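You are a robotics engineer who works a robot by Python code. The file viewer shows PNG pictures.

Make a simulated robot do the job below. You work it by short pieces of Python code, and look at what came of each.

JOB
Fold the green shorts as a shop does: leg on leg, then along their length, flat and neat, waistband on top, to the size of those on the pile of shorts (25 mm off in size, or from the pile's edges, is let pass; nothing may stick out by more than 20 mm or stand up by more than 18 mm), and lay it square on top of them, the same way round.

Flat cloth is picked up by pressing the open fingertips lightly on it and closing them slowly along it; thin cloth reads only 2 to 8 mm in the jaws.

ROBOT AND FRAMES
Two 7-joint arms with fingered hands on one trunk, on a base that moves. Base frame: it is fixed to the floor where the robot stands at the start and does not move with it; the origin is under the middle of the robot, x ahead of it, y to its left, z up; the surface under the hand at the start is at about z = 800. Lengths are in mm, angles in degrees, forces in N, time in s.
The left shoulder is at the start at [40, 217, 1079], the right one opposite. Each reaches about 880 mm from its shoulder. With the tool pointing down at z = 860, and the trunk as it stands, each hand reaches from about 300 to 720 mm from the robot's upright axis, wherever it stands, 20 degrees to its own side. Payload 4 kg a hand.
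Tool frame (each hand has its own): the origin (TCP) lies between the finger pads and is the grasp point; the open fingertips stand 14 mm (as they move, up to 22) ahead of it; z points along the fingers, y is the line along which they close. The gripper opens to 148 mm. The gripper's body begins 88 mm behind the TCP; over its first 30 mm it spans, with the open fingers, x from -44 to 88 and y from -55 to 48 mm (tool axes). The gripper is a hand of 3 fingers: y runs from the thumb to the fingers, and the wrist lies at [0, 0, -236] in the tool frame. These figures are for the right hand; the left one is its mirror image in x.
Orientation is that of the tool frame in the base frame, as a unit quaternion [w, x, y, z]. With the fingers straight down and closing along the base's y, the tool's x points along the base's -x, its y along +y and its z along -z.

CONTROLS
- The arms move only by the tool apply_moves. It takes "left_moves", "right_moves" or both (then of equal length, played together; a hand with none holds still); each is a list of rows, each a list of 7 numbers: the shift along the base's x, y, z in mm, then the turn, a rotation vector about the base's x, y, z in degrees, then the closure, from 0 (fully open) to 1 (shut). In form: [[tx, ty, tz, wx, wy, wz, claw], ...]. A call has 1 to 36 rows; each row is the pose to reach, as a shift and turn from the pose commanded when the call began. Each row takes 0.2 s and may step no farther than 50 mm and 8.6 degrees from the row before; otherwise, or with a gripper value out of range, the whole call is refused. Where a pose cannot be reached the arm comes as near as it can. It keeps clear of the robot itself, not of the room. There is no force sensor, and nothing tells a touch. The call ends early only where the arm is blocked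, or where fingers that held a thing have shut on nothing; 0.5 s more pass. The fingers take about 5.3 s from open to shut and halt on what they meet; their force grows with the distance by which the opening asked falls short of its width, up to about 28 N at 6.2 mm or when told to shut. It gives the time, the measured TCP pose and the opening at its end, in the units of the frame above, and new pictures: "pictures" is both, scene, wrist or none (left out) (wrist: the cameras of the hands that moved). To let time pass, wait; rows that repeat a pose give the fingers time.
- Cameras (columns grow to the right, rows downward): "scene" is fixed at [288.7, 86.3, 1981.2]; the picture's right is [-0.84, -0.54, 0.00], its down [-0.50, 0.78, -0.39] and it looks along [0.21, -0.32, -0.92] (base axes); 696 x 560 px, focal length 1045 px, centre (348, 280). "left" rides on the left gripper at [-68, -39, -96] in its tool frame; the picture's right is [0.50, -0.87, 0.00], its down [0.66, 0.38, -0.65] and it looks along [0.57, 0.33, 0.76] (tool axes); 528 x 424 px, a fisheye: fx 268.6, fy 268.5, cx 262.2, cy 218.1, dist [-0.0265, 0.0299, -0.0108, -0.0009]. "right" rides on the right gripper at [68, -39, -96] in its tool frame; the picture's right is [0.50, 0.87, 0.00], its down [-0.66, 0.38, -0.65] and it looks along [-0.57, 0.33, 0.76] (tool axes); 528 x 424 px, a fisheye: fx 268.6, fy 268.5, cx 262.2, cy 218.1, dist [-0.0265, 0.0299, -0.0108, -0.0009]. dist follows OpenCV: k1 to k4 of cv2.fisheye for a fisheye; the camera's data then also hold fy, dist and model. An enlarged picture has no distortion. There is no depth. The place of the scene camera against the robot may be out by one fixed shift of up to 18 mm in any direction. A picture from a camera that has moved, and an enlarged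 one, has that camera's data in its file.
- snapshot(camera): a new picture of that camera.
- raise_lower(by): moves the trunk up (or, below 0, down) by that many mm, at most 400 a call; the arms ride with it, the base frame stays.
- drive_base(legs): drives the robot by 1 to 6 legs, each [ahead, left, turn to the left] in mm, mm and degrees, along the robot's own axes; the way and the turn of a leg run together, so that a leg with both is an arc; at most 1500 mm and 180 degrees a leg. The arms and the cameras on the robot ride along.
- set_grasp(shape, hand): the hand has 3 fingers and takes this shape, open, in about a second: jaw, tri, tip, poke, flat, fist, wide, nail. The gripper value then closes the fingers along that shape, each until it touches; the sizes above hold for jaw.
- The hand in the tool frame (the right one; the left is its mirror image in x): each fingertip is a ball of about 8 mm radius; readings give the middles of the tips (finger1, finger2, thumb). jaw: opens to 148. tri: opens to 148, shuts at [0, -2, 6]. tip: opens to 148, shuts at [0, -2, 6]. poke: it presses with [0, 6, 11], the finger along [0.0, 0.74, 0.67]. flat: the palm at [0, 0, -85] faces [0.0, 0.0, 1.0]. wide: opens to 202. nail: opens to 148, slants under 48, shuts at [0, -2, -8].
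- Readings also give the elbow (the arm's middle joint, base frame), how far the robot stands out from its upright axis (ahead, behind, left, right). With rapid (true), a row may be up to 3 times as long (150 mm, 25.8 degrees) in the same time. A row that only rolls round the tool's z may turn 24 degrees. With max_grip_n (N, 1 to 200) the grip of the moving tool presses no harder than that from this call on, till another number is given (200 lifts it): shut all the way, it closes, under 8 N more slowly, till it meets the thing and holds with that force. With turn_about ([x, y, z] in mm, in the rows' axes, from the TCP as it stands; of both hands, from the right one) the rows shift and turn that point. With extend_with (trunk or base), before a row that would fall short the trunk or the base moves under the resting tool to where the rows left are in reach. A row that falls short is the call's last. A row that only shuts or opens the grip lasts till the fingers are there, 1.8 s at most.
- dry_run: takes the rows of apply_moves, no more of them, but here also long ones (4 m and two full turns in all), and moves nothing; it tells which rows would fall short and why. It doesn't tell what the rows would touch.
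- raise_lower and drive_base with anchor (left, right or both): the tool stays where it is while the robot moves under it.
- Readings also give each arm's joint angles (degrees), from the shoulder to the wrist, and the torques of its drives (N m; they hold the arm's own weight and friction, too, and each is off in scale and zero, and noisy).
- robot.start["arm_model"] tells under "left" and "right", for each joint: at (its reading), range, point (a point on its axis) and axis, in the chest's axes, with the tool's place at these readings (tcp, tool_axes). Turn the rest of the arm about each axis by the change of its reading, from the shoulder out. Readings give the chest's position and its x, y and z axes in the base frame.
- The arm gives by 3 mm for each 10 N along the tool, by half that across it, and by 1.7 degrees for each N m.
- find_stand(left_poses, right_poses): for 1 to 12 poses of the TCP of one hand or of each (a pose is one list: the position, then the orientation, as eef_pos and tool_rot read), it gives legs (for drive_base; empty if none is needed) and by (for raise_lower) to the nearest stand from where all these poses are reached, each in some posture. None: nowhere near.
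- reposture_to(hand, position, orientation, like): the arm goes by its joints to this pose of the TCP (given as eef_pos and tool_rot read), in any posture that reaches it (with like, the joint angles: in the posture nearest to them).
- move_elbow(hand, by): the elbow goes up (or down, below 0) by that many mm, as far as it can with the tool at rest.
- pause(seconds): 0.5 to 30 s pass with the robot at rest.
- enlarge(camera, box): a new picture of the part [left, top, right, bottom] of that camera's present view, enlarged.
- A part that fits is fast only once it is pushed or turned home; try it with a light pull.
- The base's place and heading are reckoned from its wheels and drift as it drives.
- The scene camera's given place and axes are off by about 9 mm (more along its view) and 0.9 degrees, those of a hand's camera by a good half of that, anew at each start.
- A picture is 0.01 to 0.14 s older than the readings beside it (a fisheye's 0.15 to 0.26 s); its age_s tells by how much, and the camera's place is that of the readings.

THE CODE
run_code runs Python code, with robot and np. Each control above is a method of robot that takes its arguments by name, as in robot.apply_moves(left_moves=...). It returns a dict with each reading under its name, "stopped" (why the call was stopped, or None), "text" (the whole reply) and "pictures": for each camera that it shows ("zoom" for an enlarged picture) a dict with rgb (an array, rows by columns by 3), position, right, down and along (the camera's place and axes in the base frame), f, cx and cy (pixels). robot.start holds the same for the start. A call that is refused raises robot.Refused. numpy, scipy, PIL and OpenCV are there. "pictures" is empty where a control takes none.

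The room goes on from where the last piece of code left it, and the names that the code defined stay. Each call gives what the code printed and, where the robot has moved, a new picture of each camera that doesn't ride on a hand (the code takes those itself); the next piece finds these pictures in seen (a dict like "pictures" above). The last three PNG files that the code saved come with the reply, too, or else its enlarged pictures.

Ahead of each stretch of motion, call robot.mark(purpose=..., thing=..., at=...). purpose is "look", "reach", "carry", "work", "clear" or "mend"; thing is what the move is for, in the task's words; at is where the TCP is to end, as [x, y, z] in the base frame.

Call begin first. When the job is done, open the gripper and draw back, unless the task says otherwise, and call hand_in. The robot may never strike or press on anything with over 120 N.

Request:
begin()

```text
The code runs in /workdir/runs/start0.
time: 0.0
left_eef_pos: [548.3, 56.2, 1113.2]
left_tool_rot: [0.0, 0.0, 1.0, 0.002]
left_gripper_width: 147.9
left_shape: jaw
left_fingertips: [[-70.8, 40.8, 6.4], [71.2, 40.9, 6.3], [0.0, -82.5, 6.1]]
left_joint angles: [125.2, 8.3, -105.6, 57.6, -100.0, 125.6, -86.4]
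left_joint torques: [17.41, 2.1, 4.87, -1.87, 0.05, -0.13, 0.03]
left_elbow: [343.0, 241.0, 1283.0]
right_eef_pos: [368.7, -369.3, 1115.0]
right_tool_rot: [0.0, -0.001, 1.0, 0.002]
right_gripper_width: 147.9
right_shape: jaw
right_fingertips: [[71.0, 40.8, 6.5], [-70.9, 41.2, 5.4], [-0.1, -81.3, 6.4]]
right_joint angles: [-8.2, 133.9, 23.8, 103.4, -80.1, 108.7, 81.1]
right_joint torques: [6.69, 9.65, 3.78, -2.82, -0.06, 0.1, -0.13]
right_elbow: [105.0, -471.0, 1334.0]
trunk travel left (down, up): [-248.0, 257.0]
robot x, y, heading: [-0.5, 0.5, 0.3]
stands out: [640.0, 280.0, 320.0, 550.0]
chest position: [4.2, -1.5, 1077.8]
chest axes: [[1.0, 0.0, -0.0039], [0.0, 1.0, 0.0014], [0.0039, -0.0014, 1.0]]
at 0 s; pictures: scene
```

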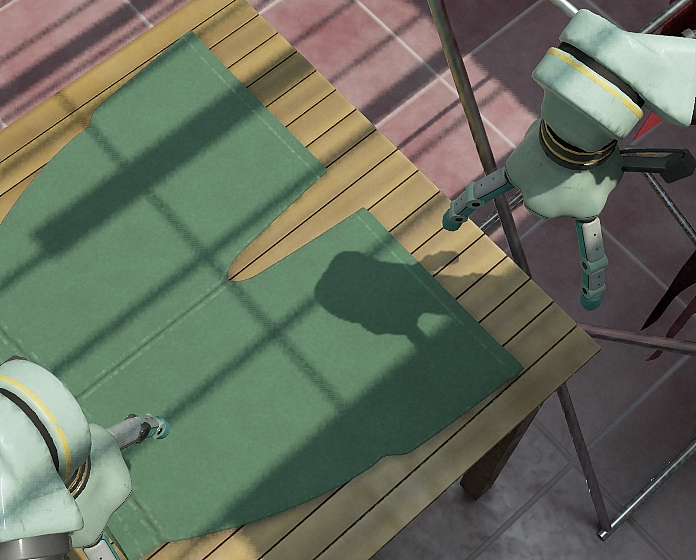

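```python
from PIL import Image
import cv2, json
print(robot.start.keys())
P={}
for c in ['left','right','scene']:
    r=robot.snapshot(camera=c)
    p=r['pictures'][c]
    P[c]=p
    print(c,{k:v for k,v in p.items() if k!='rgb'})
    Image.fromarray(p['rgb']).resize((p['rgb'].shape[1]*2,p['rgb'].shape[0]*2),Image.LANCZOS).save(f'{c}0.png')
print(robot.start['arm_model'])
```

```text
dict_keys(['stopped', 'text', 'time', 'left_eef_pos', 'left_tool_rot', 'left_gripper_width', 'left_shape', 'left_fingertips', 'left_joint angles', 'left_joint torques', 'left_elbow', 'right_eef_pos', 'right_tool_rot', 'right_gripper_width', 'right_shape', 'right_fingertips', 'right_joint angles', 'right_joint torques', 'right_elbow', 'trunk travel left (down, up)', 'robot x, y, heading', 'stands out', 'chest position', 'chest axes', 'pictures', 'arm_model'])
left {'position': array([ 616.6,   17.2, 1209.7]), 'right': array([-0.4998, -0.8661, -0.0011]), 'down': array([-0.6546,  0.3768,  0.6554]), 'along': array([-0.5672,  0.3283, -0.7553]), 'f': 268.6, 'cx': 262.2, 'cy': 218.1, 'fy': 268.5, 'dist': array([-0.0265,  0.0299, -0.0108, -0.0009]), 'model': 'fisheye', 'age_s': 0.195}
right {'position': array([ 300.4, -409.2, 1210.9]), 'right': array([-0.5019,  0.8649,  0.004 ]), 'down': array([0.6562, 0.3778, 0.6531]), 'along': array([ 0.5634,  0.3305, -0.7572]), 'f': 268.6, 'cx': 262.2, 'cy': 218.1, 'fy': 268.5, 'dist': array([-0.0265,  0.0299, -0.0108, -0.0009]), 'model': 'fisheye', 'age_s': 0.202}
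scene {'position': array([ 288.7,   86.3, 1981.2]), 'right': array([-0.8407, -0.5415,  0.    ]), 'down': array([-0.4995,  0.7755, -0.3861]), 'along': array([ 0.2091, -0.3246, -0.9225]), 'f': 1045.0, 'cx': 348.0, 'cy': 280.0, 'age_s': 0.066}
{'left': {'at': [125.2, 8.3, -105.56, 57.61, -99.96, 125.57, -86.44], 'range': [[-66.0, 170.0], [-23.0, 147.0], [-147.0, 147.0], [2.0, 144.0], [-164.0, 164.0], [-164.0, 164.0], [-172.0, 172.0]], 'point': [[35.8, 148.0, 0.8], [35.8, 218.1, 0.7], [124.1, 234.0, 63.5], [338.4, 242.4, 205.9], [413.1, 196.8, 239.7], [537.5, 59.4, 275.9], [538.0, 59.4, 220.9]], 'axis': [[0.0, -1.0, 0.0014], [-0.5796, 0.0012, 0.8149], [-0.8064, -0.1451, -0.5733], [0.5268, 0.2643, -0.8079], [-0.6589, 0.7274, -0.1917], [0.0495, 0.8643, 0.5005], [-0.0084, 0.0001, 1.0]], 'slides': [False, False, False, False, False, False, False], 'tcp': [539.5, 59.4, 40.3], 'tool_axes': [[-1.0, 0.0, -0.0084], [0.0, 1.0, -0.0001], [0.0084, -0.0001, -1.0]]}, 'right': {'at': [-8.21, 133.9, 23.82, 103.42, -80.08, 108.67, 81.08], 'range': [[-66.0, 170.0], [-23.0, 147.0], [-147.0, 147.0], [2.0, 144.0], [-164.0, 164.0], [-164.0, 164.0], [-172.0, 172.0]], 'point': [[35.8, -144.9, 1.2], [35.8, -215.0, 1.3], [46.3, -293.9, 76.6], [99.4, -469.4, 257.3], [188.7, -449.4, 278.2], [358.3, -366.4, 277.5], [358.7, -366.3, 222.5]], 'axis': [[0.0, -1.0, 0.0014], [-0.9903, 0.0002, 0.1389], [0.0963, -0.7196, 0.6877], [-0.3083, 0.6353, 0.708], [0.8982, 0.4396, -0.0034], [0.1359, 0.8562, -0.4985], [0.0071, 0.0009, -1.0]], 'slides': [False, False, False, False, False, False, False], 'tcp': [360.0, -366.2, 41.9], 'tool_axes': [[-1.0, -0.0023, -0.0071], [-0.0023, 1.0, 0.0008], [0.0071, 0.0009, -1.0]]}}
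at 0 s; pictures: left0.png, right0.png, scene0.png
```

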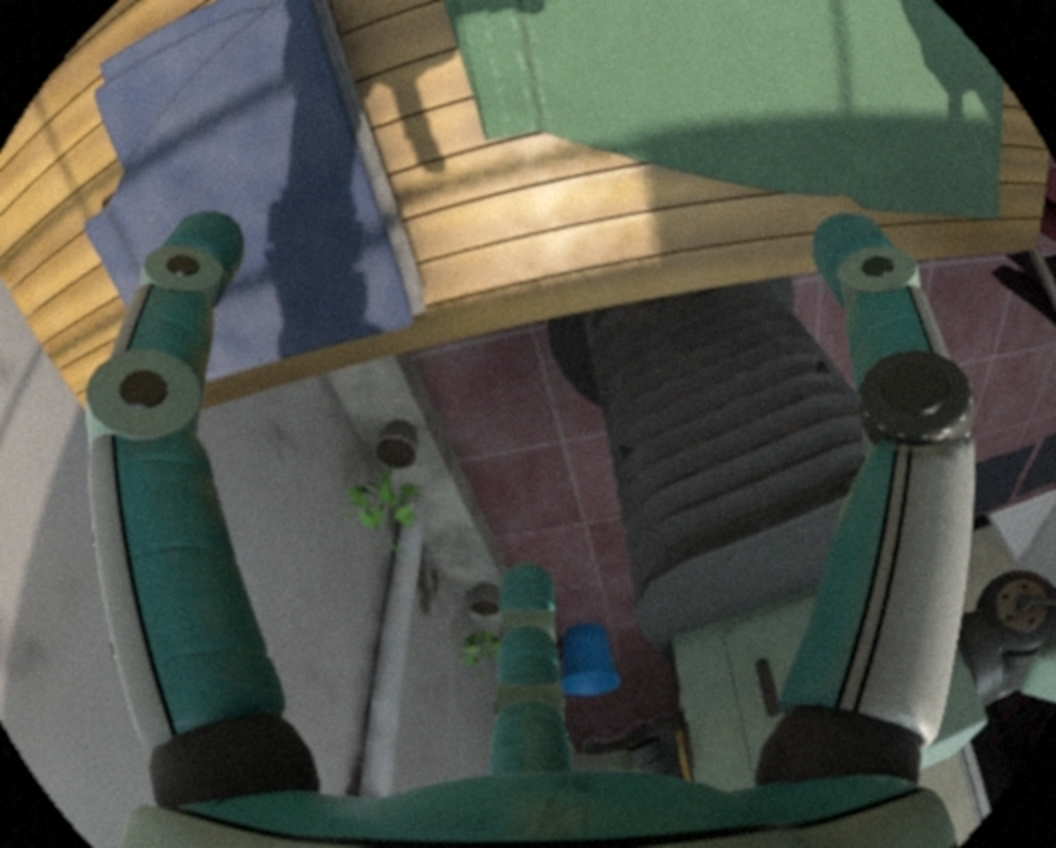

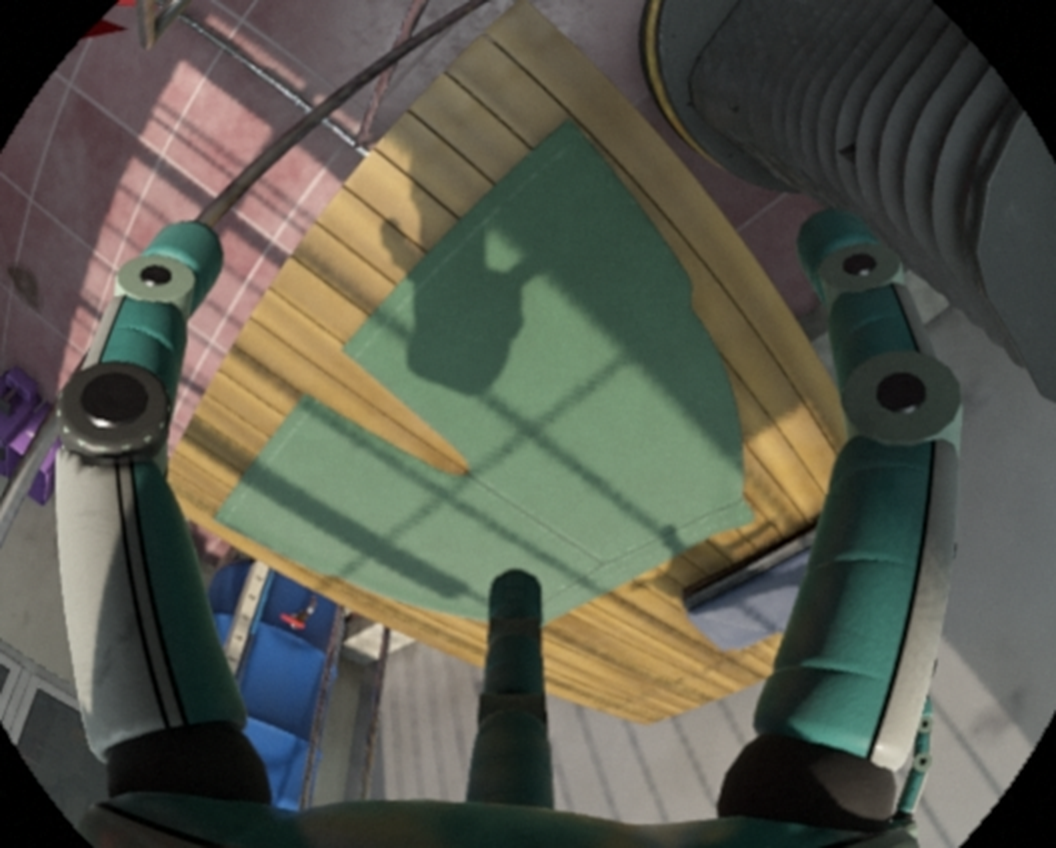

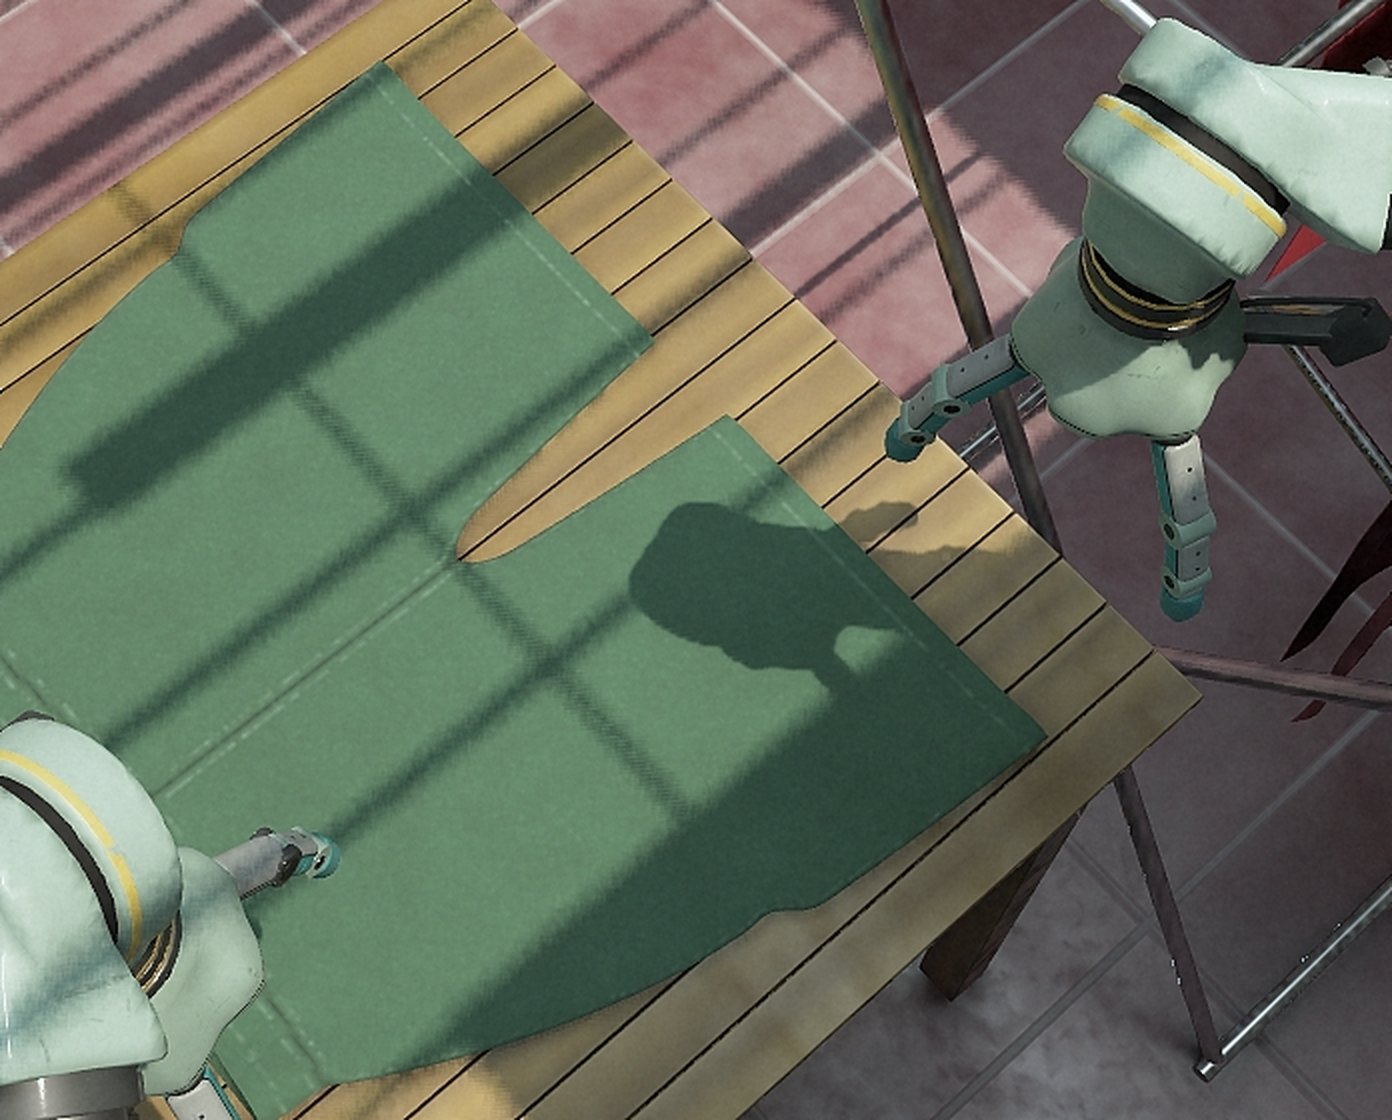

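```python
def proj(p,X):
    X=np.asarray(X,float); d=X-p['position']
    x=d@p['right']; y=d@p['down']; z=d@p['along']
    if p.get('model')=='fisheye':
        r=np.hypot(x,y); th=np.arctan2(r,z); k=p['dist']
        td=th*(1+k[0]*th**2+k[1]*th**4+k[2]*th**6+k[3]*th**8)
        s=td/np.maximum(r,1e-9)
        u=p['f']*x*s+p['cx']; v=p['fy']*y*s+p['cy']
        bad=th>1.35
        u=np.where(bad,-1e3,u)
        return np.stack([u,v],-1)
    z=np.where(z<1,1e-3,z)
    return np.stack([p['f']*x/z+p['cx'],p['f']*y/z+p['cy']],-1)
def ray(p,u,v):
    if p.get('model')=='fisheye':
        a=(u-p['cx'])/p['f']; b=(v-p['cy'])/p['fy']; td=np.hypot(a,b); k=p['dist']; th=td
        for i in range(30):
            f=th*(1+k[0]*th**2+k[1]*th**4+k[2]*th**6+k[3]*th**8)-td
            df=1+3*k[0]*th**2+5*k[1]*th**4+7*k[2]*th**6+9*k[3]*th**8
            th-=f/df
        s=np.sin(th)/max(td,1e-9)
        d=a*s*p['right']+b*s*p['down']+np.cos(th)*p['along']
    else:
        d=(u-p['cx'])/p['f']*p['right']+(v-p['cy'])/p['f']*p['down']+p['along']
    return d/np.linalg.norm(d)
def hit(p,u,v,z=800):
    d=ray(p,u,v); t=(z-p['position'][2])/d[2]; return p['position']+t*d
def tri(obs):
    A=np.zeros((3,3));b=np.zeros(3)
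    for p,u,v in obs:
        d=ray(p,u,v);M=np.eye(3)-np.outer(d,d);A+=M;b+=M@p['position']
    X=np.linalg.solve(A,b)
    return X,[round(float(np.linalg.norm(np.cross(X-p['position'],ray(p,u,v)))),1) for p,u,v in obs]
def ortho(p,z=800,xr=(200,1050),yr=(-650,650),s=1.0,grid=True,step=100):
    # image up = +x, left = +y
    xs=np.arange(xr[1],xr[0],-1/s); ys=np.arange(yr[1],yr[0],-1/s)
    Y,X=np.meshgrid(ys,xs)
    uv=proj(p,np.stack([X,Y,np.full_like(X,z)],-1)).astype(np.float32)
    im=cv2.remap(p['rgb'],uv[...,0],uv[...,1],cv2.INTER_CUBIC)
    im=np.ascontiguousarray(im)
    if grid:
        ov=im.copy()
        for x in range(int(np.ceil(xr[0]/step))*step,int(xr[1]),step):
            r=int(round((xr[1]-x)*s)); cv2.line(ov,(0,r),(im.shape[1],r),(255,255,0),1); cv2.putText(im,str(x),(2,r-2),0,0.45,(255,255,255),1);cv2.putText(ov,str(x),(2,r-2),0,0.45,(255,255,255),1)
        for y in range(int(np.ceil(yr[0]/step))*step,int(yr[1]),step):
            c=int(round((yr[1]-y)*s)); cv2.line(ov,(c,0),(c,im.shape[0]),(255,255,0),1); cv2.putText(im,str(y),(c+2,12),0,0.45,(255,255,255),1);cv2.putText(ov,str(y),(c+2,12),0,0.45,(255,255,255),1)
        im=cv2.addWeighted(im,0.65,ov,0.35,0)
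    return im
def save(im,n): Image.fromarray(im).save(n)
for c in P: save(ortho(P[c]),f'o_{c}.png')
```

```text
at 0 s; pictures: o_left.png, o_right.png, o_scene.png
```

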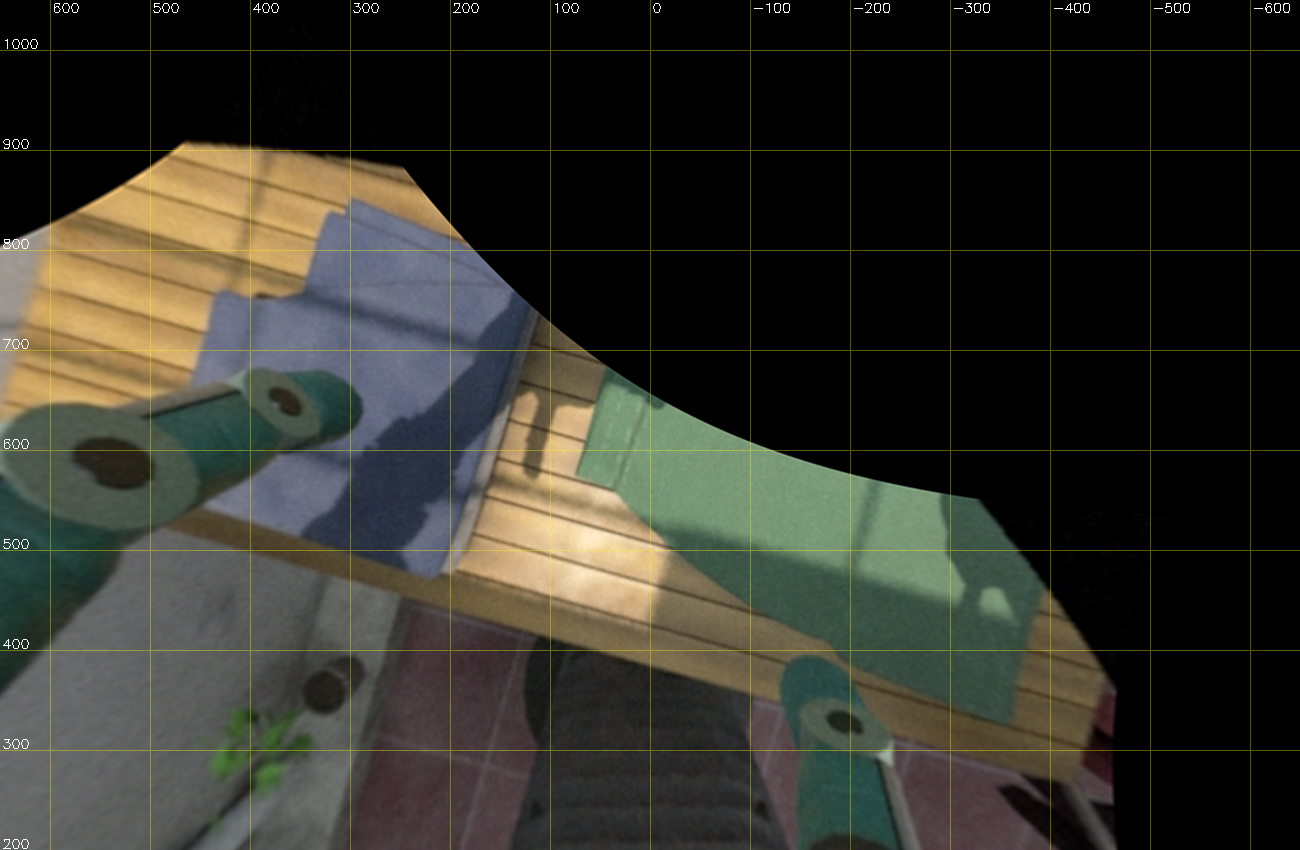

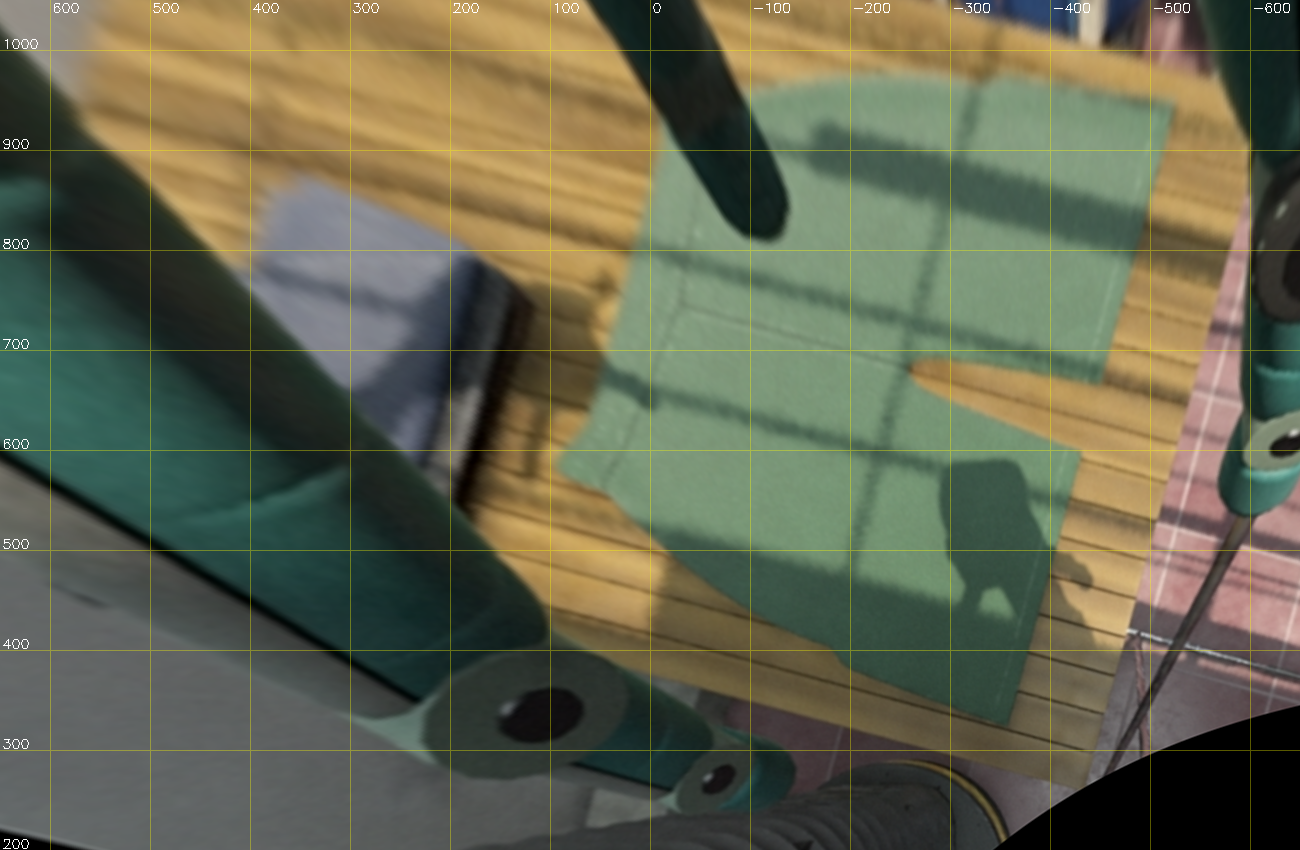

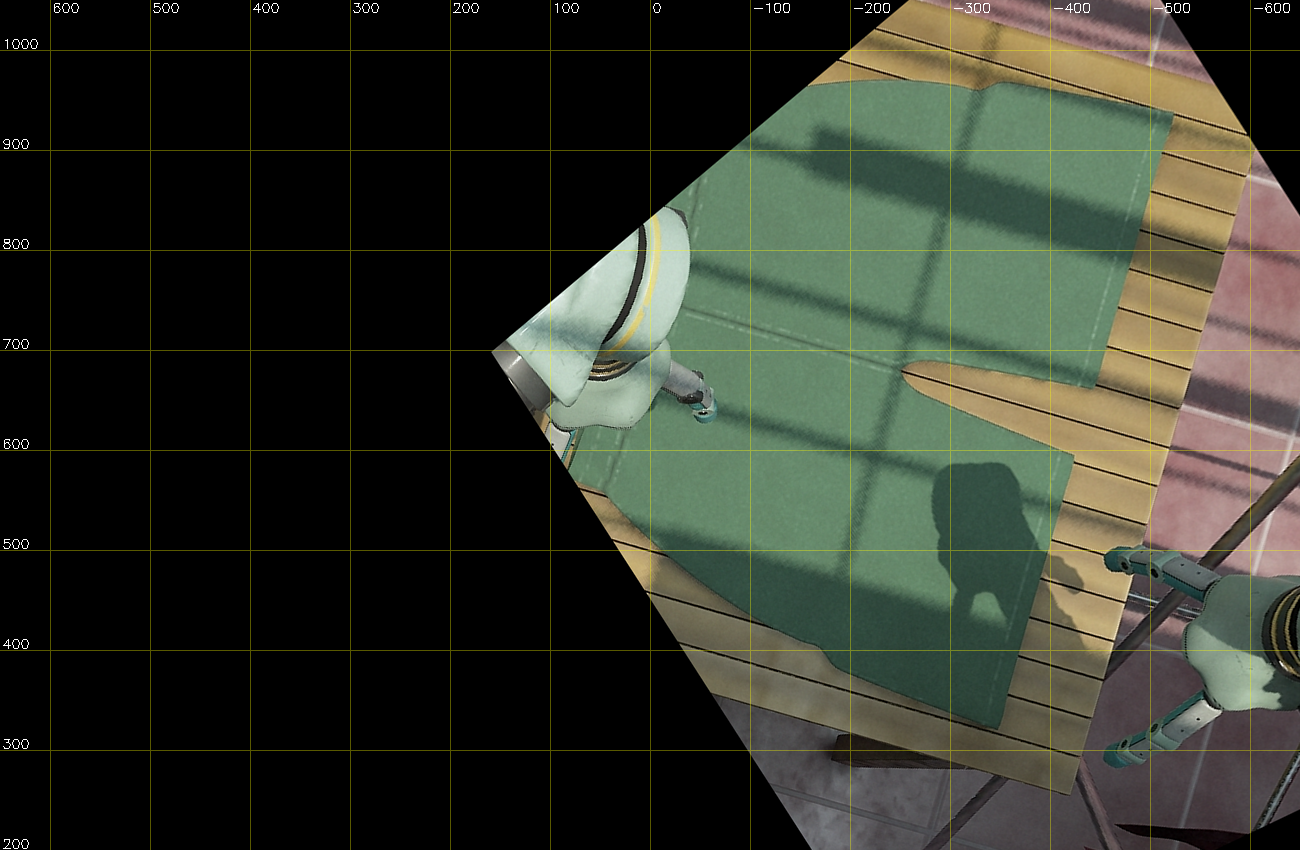

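```python
Z={}
for n,c,b in [('a','left',[30,0,250,210]),('b','right',[320,240,440,350]),('c','left',[150,0,330,170])]:
    r=robot.enlarge(camera=c,box=b); p=r['pictures']['zoom']; Z[n]=p
    print({k:v for k,v in p.items() if k!='rgb'},p['rgb'].shape)
    save(p['rgb'],f'z{n}.png')
```

```text
{'position': array([ 616.6,   17.2, 1209.7]), 'right': array([-0.4998, -0.8661, -0.0011]), 'down': array([-0.6546,  0.3768,  0.6554]), 'along': array([-0.5672,  0.3283, -0.7553]), 'f': 249.7, 'cx': 535.4, 'cy': 535.4, 'age_s': 0.195} (528, 528, 3)
{'position': array([ 300.4, -409.2, 1210.9]), 'right': array([-0.5019,  0.8649,  0.004 ]), 'down': array([0.6562, 0.3778, 0.6531]), 'along': array([ 0.5634,  0.3305, -0.7572]), 'f': 799.5, 'cx': -175.6, 'cy': -30.4, 'age_s': 0.202} (528, 528, 3)
{'position': array([ 616.6,   17.2, 1209.7]), 'right': array([-0.4998, -0.8661, -0.0011]), 'down': array([-0.6546,  0.3768,  0.6554]), 'along': array([-0.5672,  0.3283, -0.7553]), 'f': 534.4, 'cx': 332.8, 'cy': 624.9, 'age_s': 0.195} (528, 528, 3)
at 0 s; pictures: za.png, zb.png, zc.png
```

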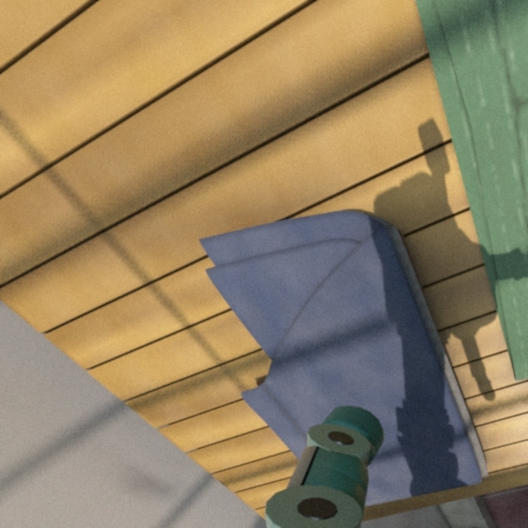

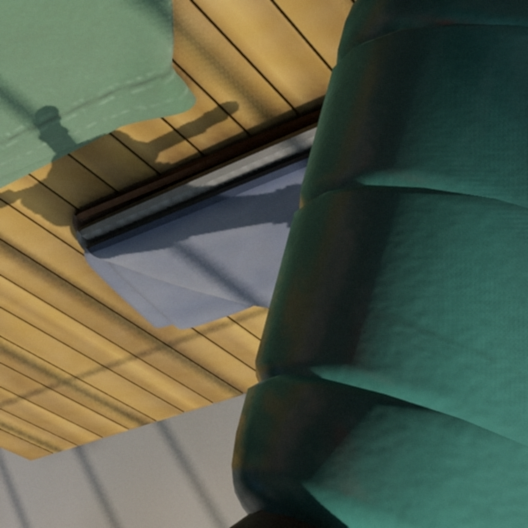

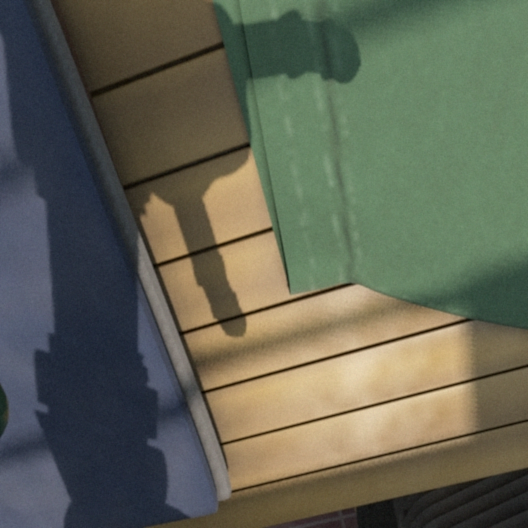

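```python
def zoom(c,b,n=None,sc=2):
    r=robot.enlarge(camera=c,box=[int(v) for v in b]); p=r['pictures']['zoom']
    if n:
        Z[n]=p
        Image.fromarray(p['rgb']).resize((p['rgb'].shape[1]*sc,p['rgb'].shape[0]*sc),Image.LANCZOS).save(f'z{n}.png')
    return p
zoom('left',[50,10,190,150],'d')
zoom('left',[120,0,260,60],'e')
print({k:v for k,v in Z['d'].items() if k!='rgb'},Z['d']['rgb'].shape)
print({k:v for k,v in Z['e'].items() if k!='rgb'},Z['e']['rgb'].shape)
save(ortho(Z['a'],z=840,xr=(400,1000),yr=(-100,600),s=1.6,step=50),'oa.png')
```

```text
{'position': array([ 616.6,   17.2, 1209.7]), 'right': array([-0.4998, -0.8661, -0.0011]), 'down': array([-0.6546,  0.3768,  0.6554]), 'along': array([-0.5672,  0.3283, -0.7553]), 'f': 446.3, 'cx': 654.0, 'cy': 644.2, 'age_s': 0.195} (528, 528, 3)
{'position': array([ 616.6,   17.2, 1209.7]), 'right': array([-0.4998, -0.8661, -0.0011]), 'down': array([-0.6546,  0.3768,  0.6554]), 'along': array([-0.5672,  0.3283, -0.7553]), 'f': 659.3, 'cx': 533.9, 'cy': 895.4, 'age_s': 0.195} (528, 528, 3)
at 0 s; pictures: zd.png, ze.png, oa.png
```

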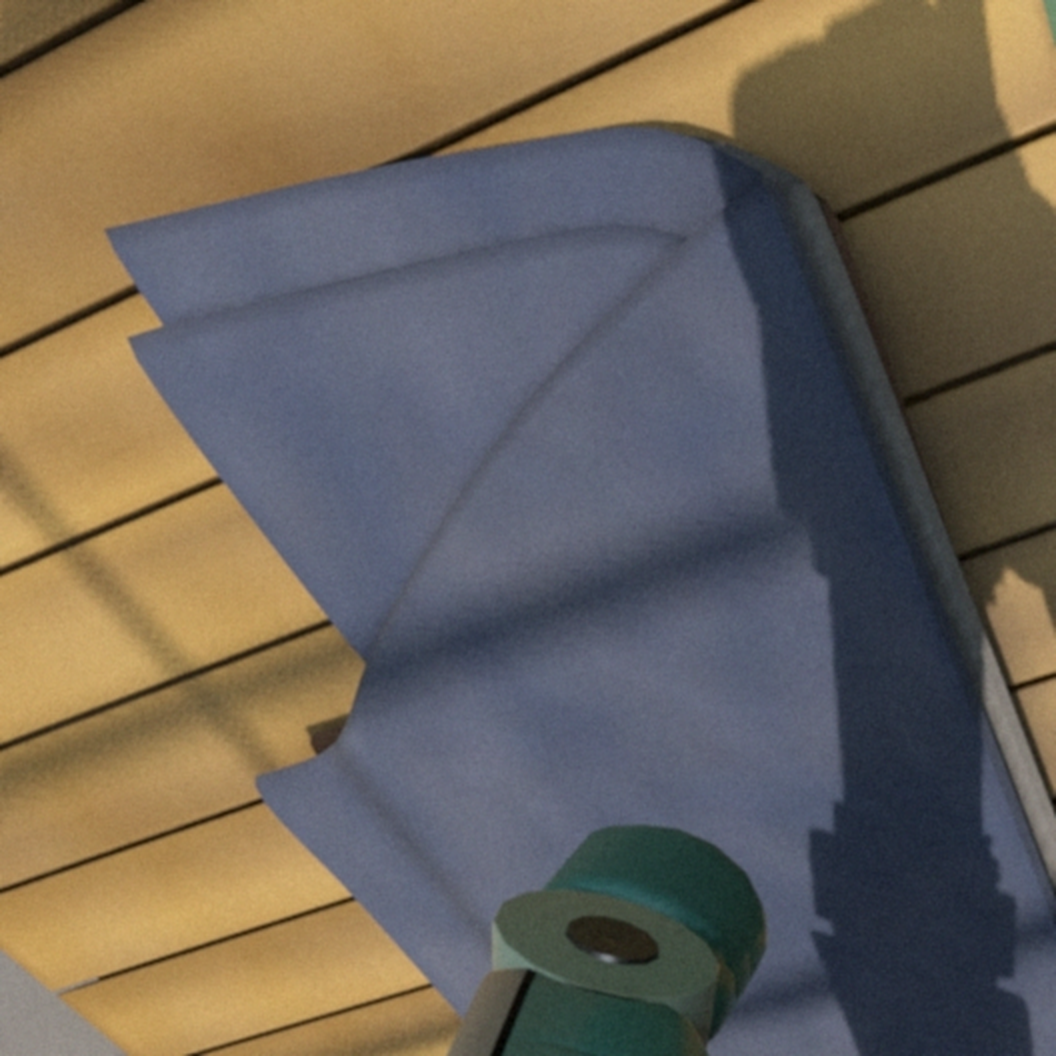

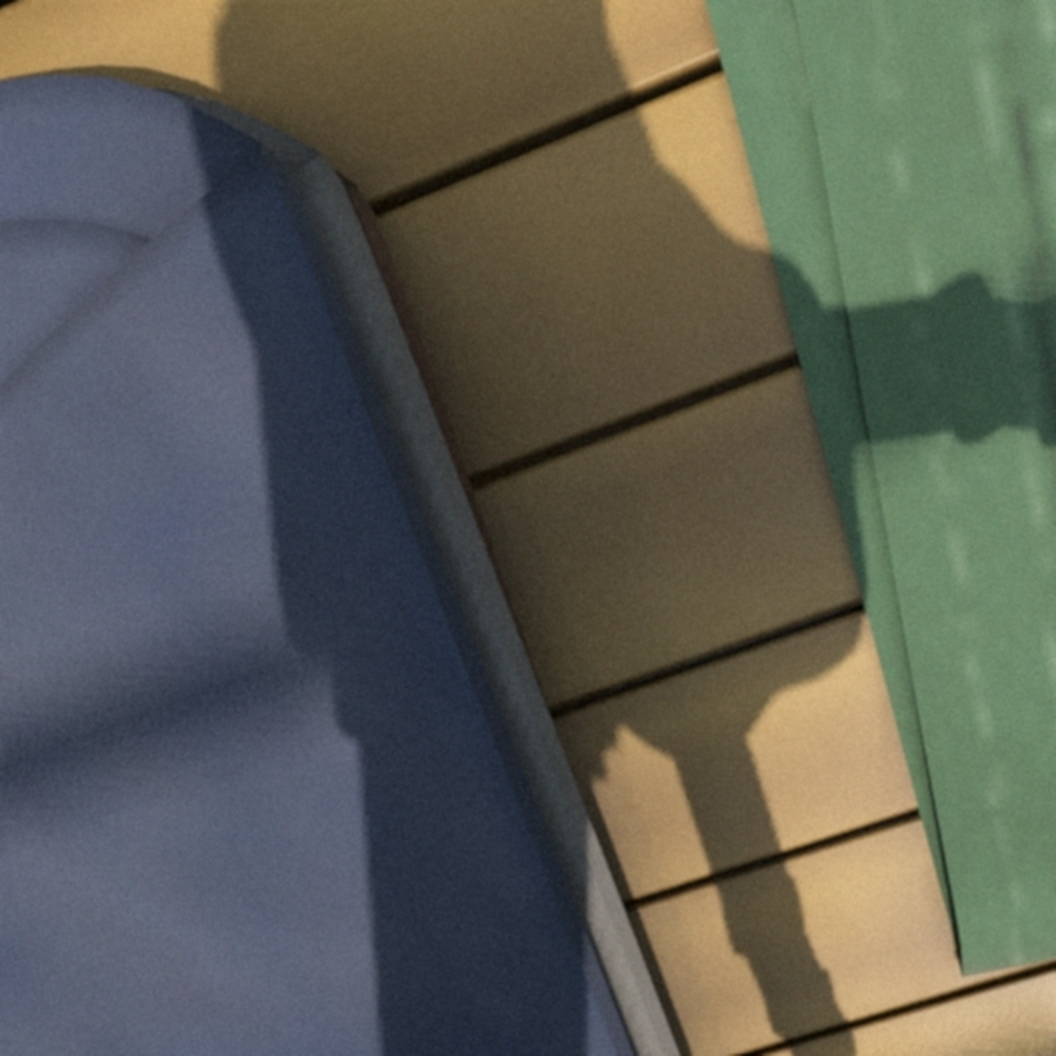

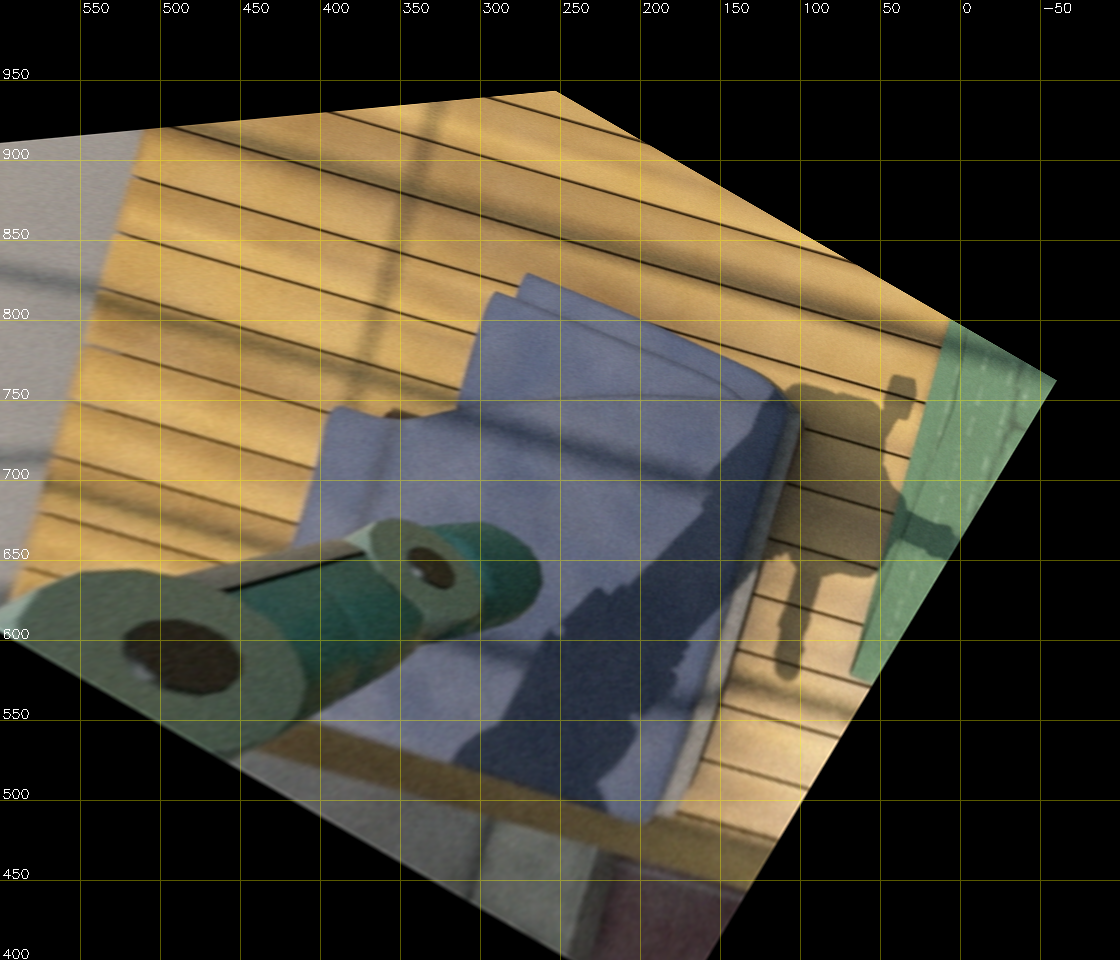

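```python
save(ortho(P['left'],z=0,xr=(-900,1300),yr=(-1200,1500),s=0.42,step=200),'fl.png')
save(ortho(P['right'],z=0,xr=(-900,1300),yr=(-1500,1200),s=0.42,step=200),'fr.png')
save(ortho(P['scene'],z=0,xr=(-100,1500),yr=(-1400,300),s=0.6,step=200),'fs.png')
```

```text
at 0 s; pictures: fl.png, fr.png, fs.png
```

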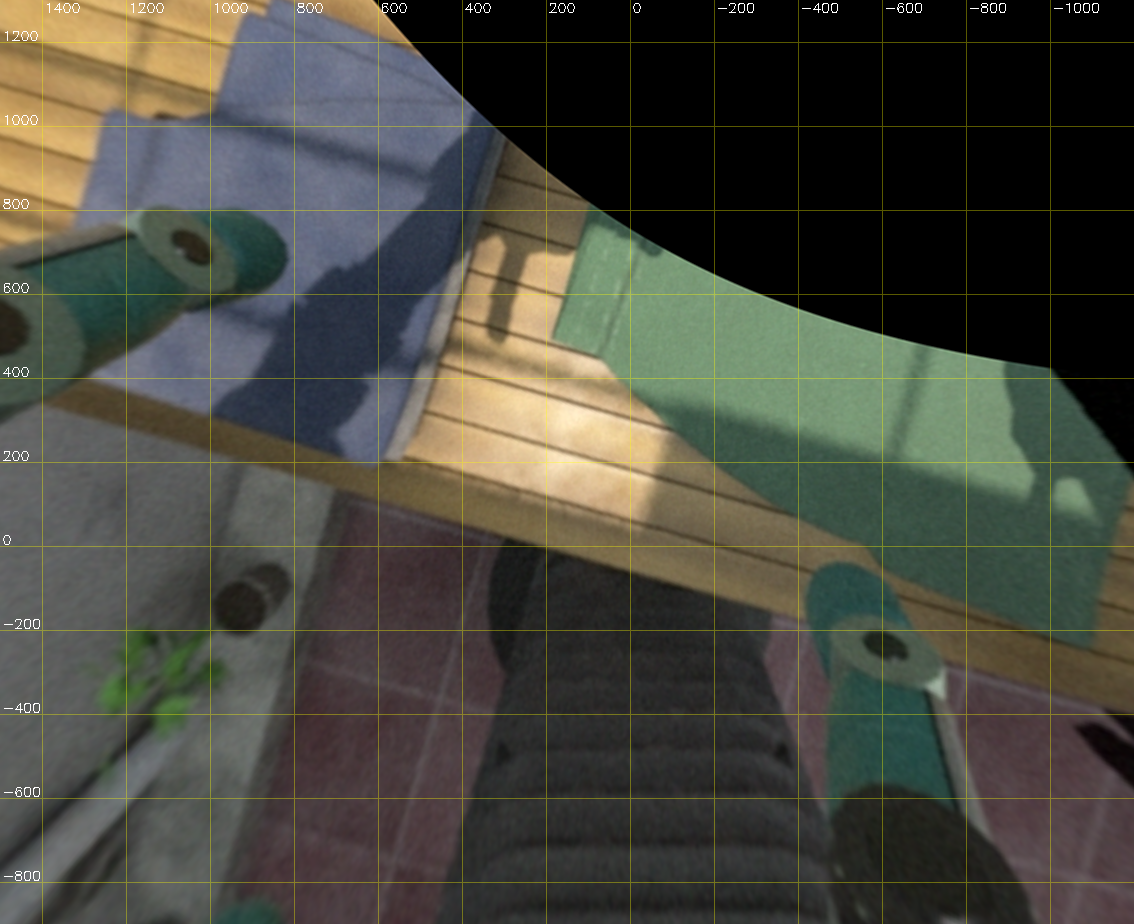

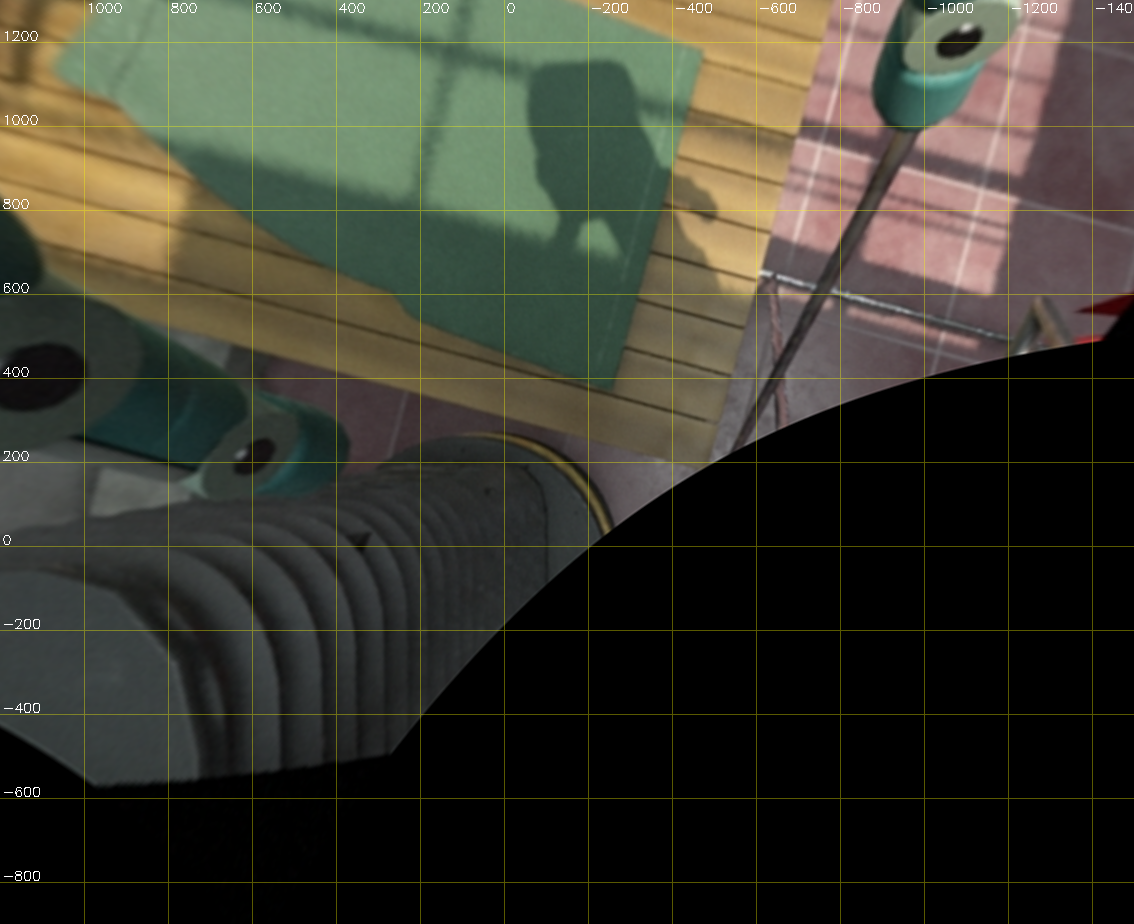

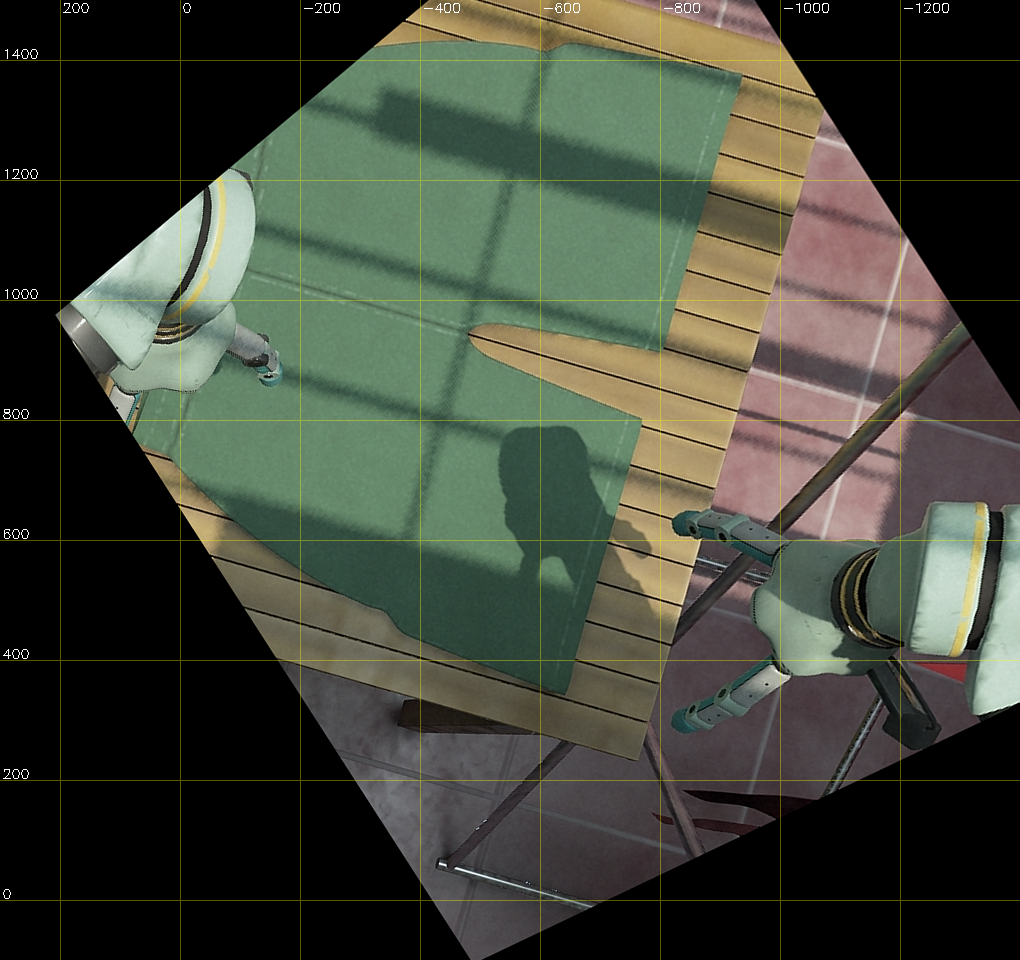

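```python
def around(c,X,w,p=None):
    p=p or P[c]
    u,v=proj(p,X); H,W=p['rgb'].shape[:2]
    l=int(np.clip(u-w/2,0,W-w)); t=int(np.clip(v-w/2,0,H-w))
    return [l,t,l+w,t+w]
def sheet(items,n,cols=3,sz=440):
    ims=[]
    for name in items:
        im=Z[name]['rgb']; im=cv2.resize(im,(sz,sz),interpolation=cv2.INTER_AREA).copy()
        cv2.putText(im,name,(5,15),0,0.5,(255,255,0),1); ims.append(im)
    while len(ims)%cols: ims.append(np.zeros_like(ims[0]))
    save(np.vstack([np.hstack(ims[i:i+cols]) for i in range(0,len(ims),cols)]),n)
pts={'hemN':[322,-350,800],'tabC':[257,-422,800],'waistN':[575,72,800],'hemNi':[595,-425,800],'hemF':[940,-522,800],'crotch':[680,-255,800]}
names=[]
for k,X in pts.items():
    for c in ['left','right','scene']:
        u,v=proj(P[c],X); H,W=P[c]['rgb'].shape[:2]
        if 0<u<W and 0<v<H:
            Z[k+c[0]]=zoom(c,around(c,X,60)); names.append(k+c[0])
print(names,[Z[n]['rgb'].shape for n in names])
sheet(names[:9],'s1.png'); sheet(names[9:],'s2.png')
```

```text
['hemNl', 'hemNr', 'hemNs', 'tabCl', 'tabCr', 'tabCs', 'waistNl', 'waistNr', 'waistNs', 'hemNir', 'hemNis', 'hemFr', 'hemFs', 'crotchr', 'crotchs'] [(528, 528, 3), (528, 528, 3), (560, 696, 3), (528, 528, 3), (528, 528, 3), (560, 696, 3), (528, 528, 3), (528, 528, 3), (560, 696, 3), (528, 528, 3), (560, 696, 3), (528, 528, 3), (560, 696, 3), (528, 528, 3), (560, 696, 3)]
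at 0 s; pictures: s1.png, s2.png
```

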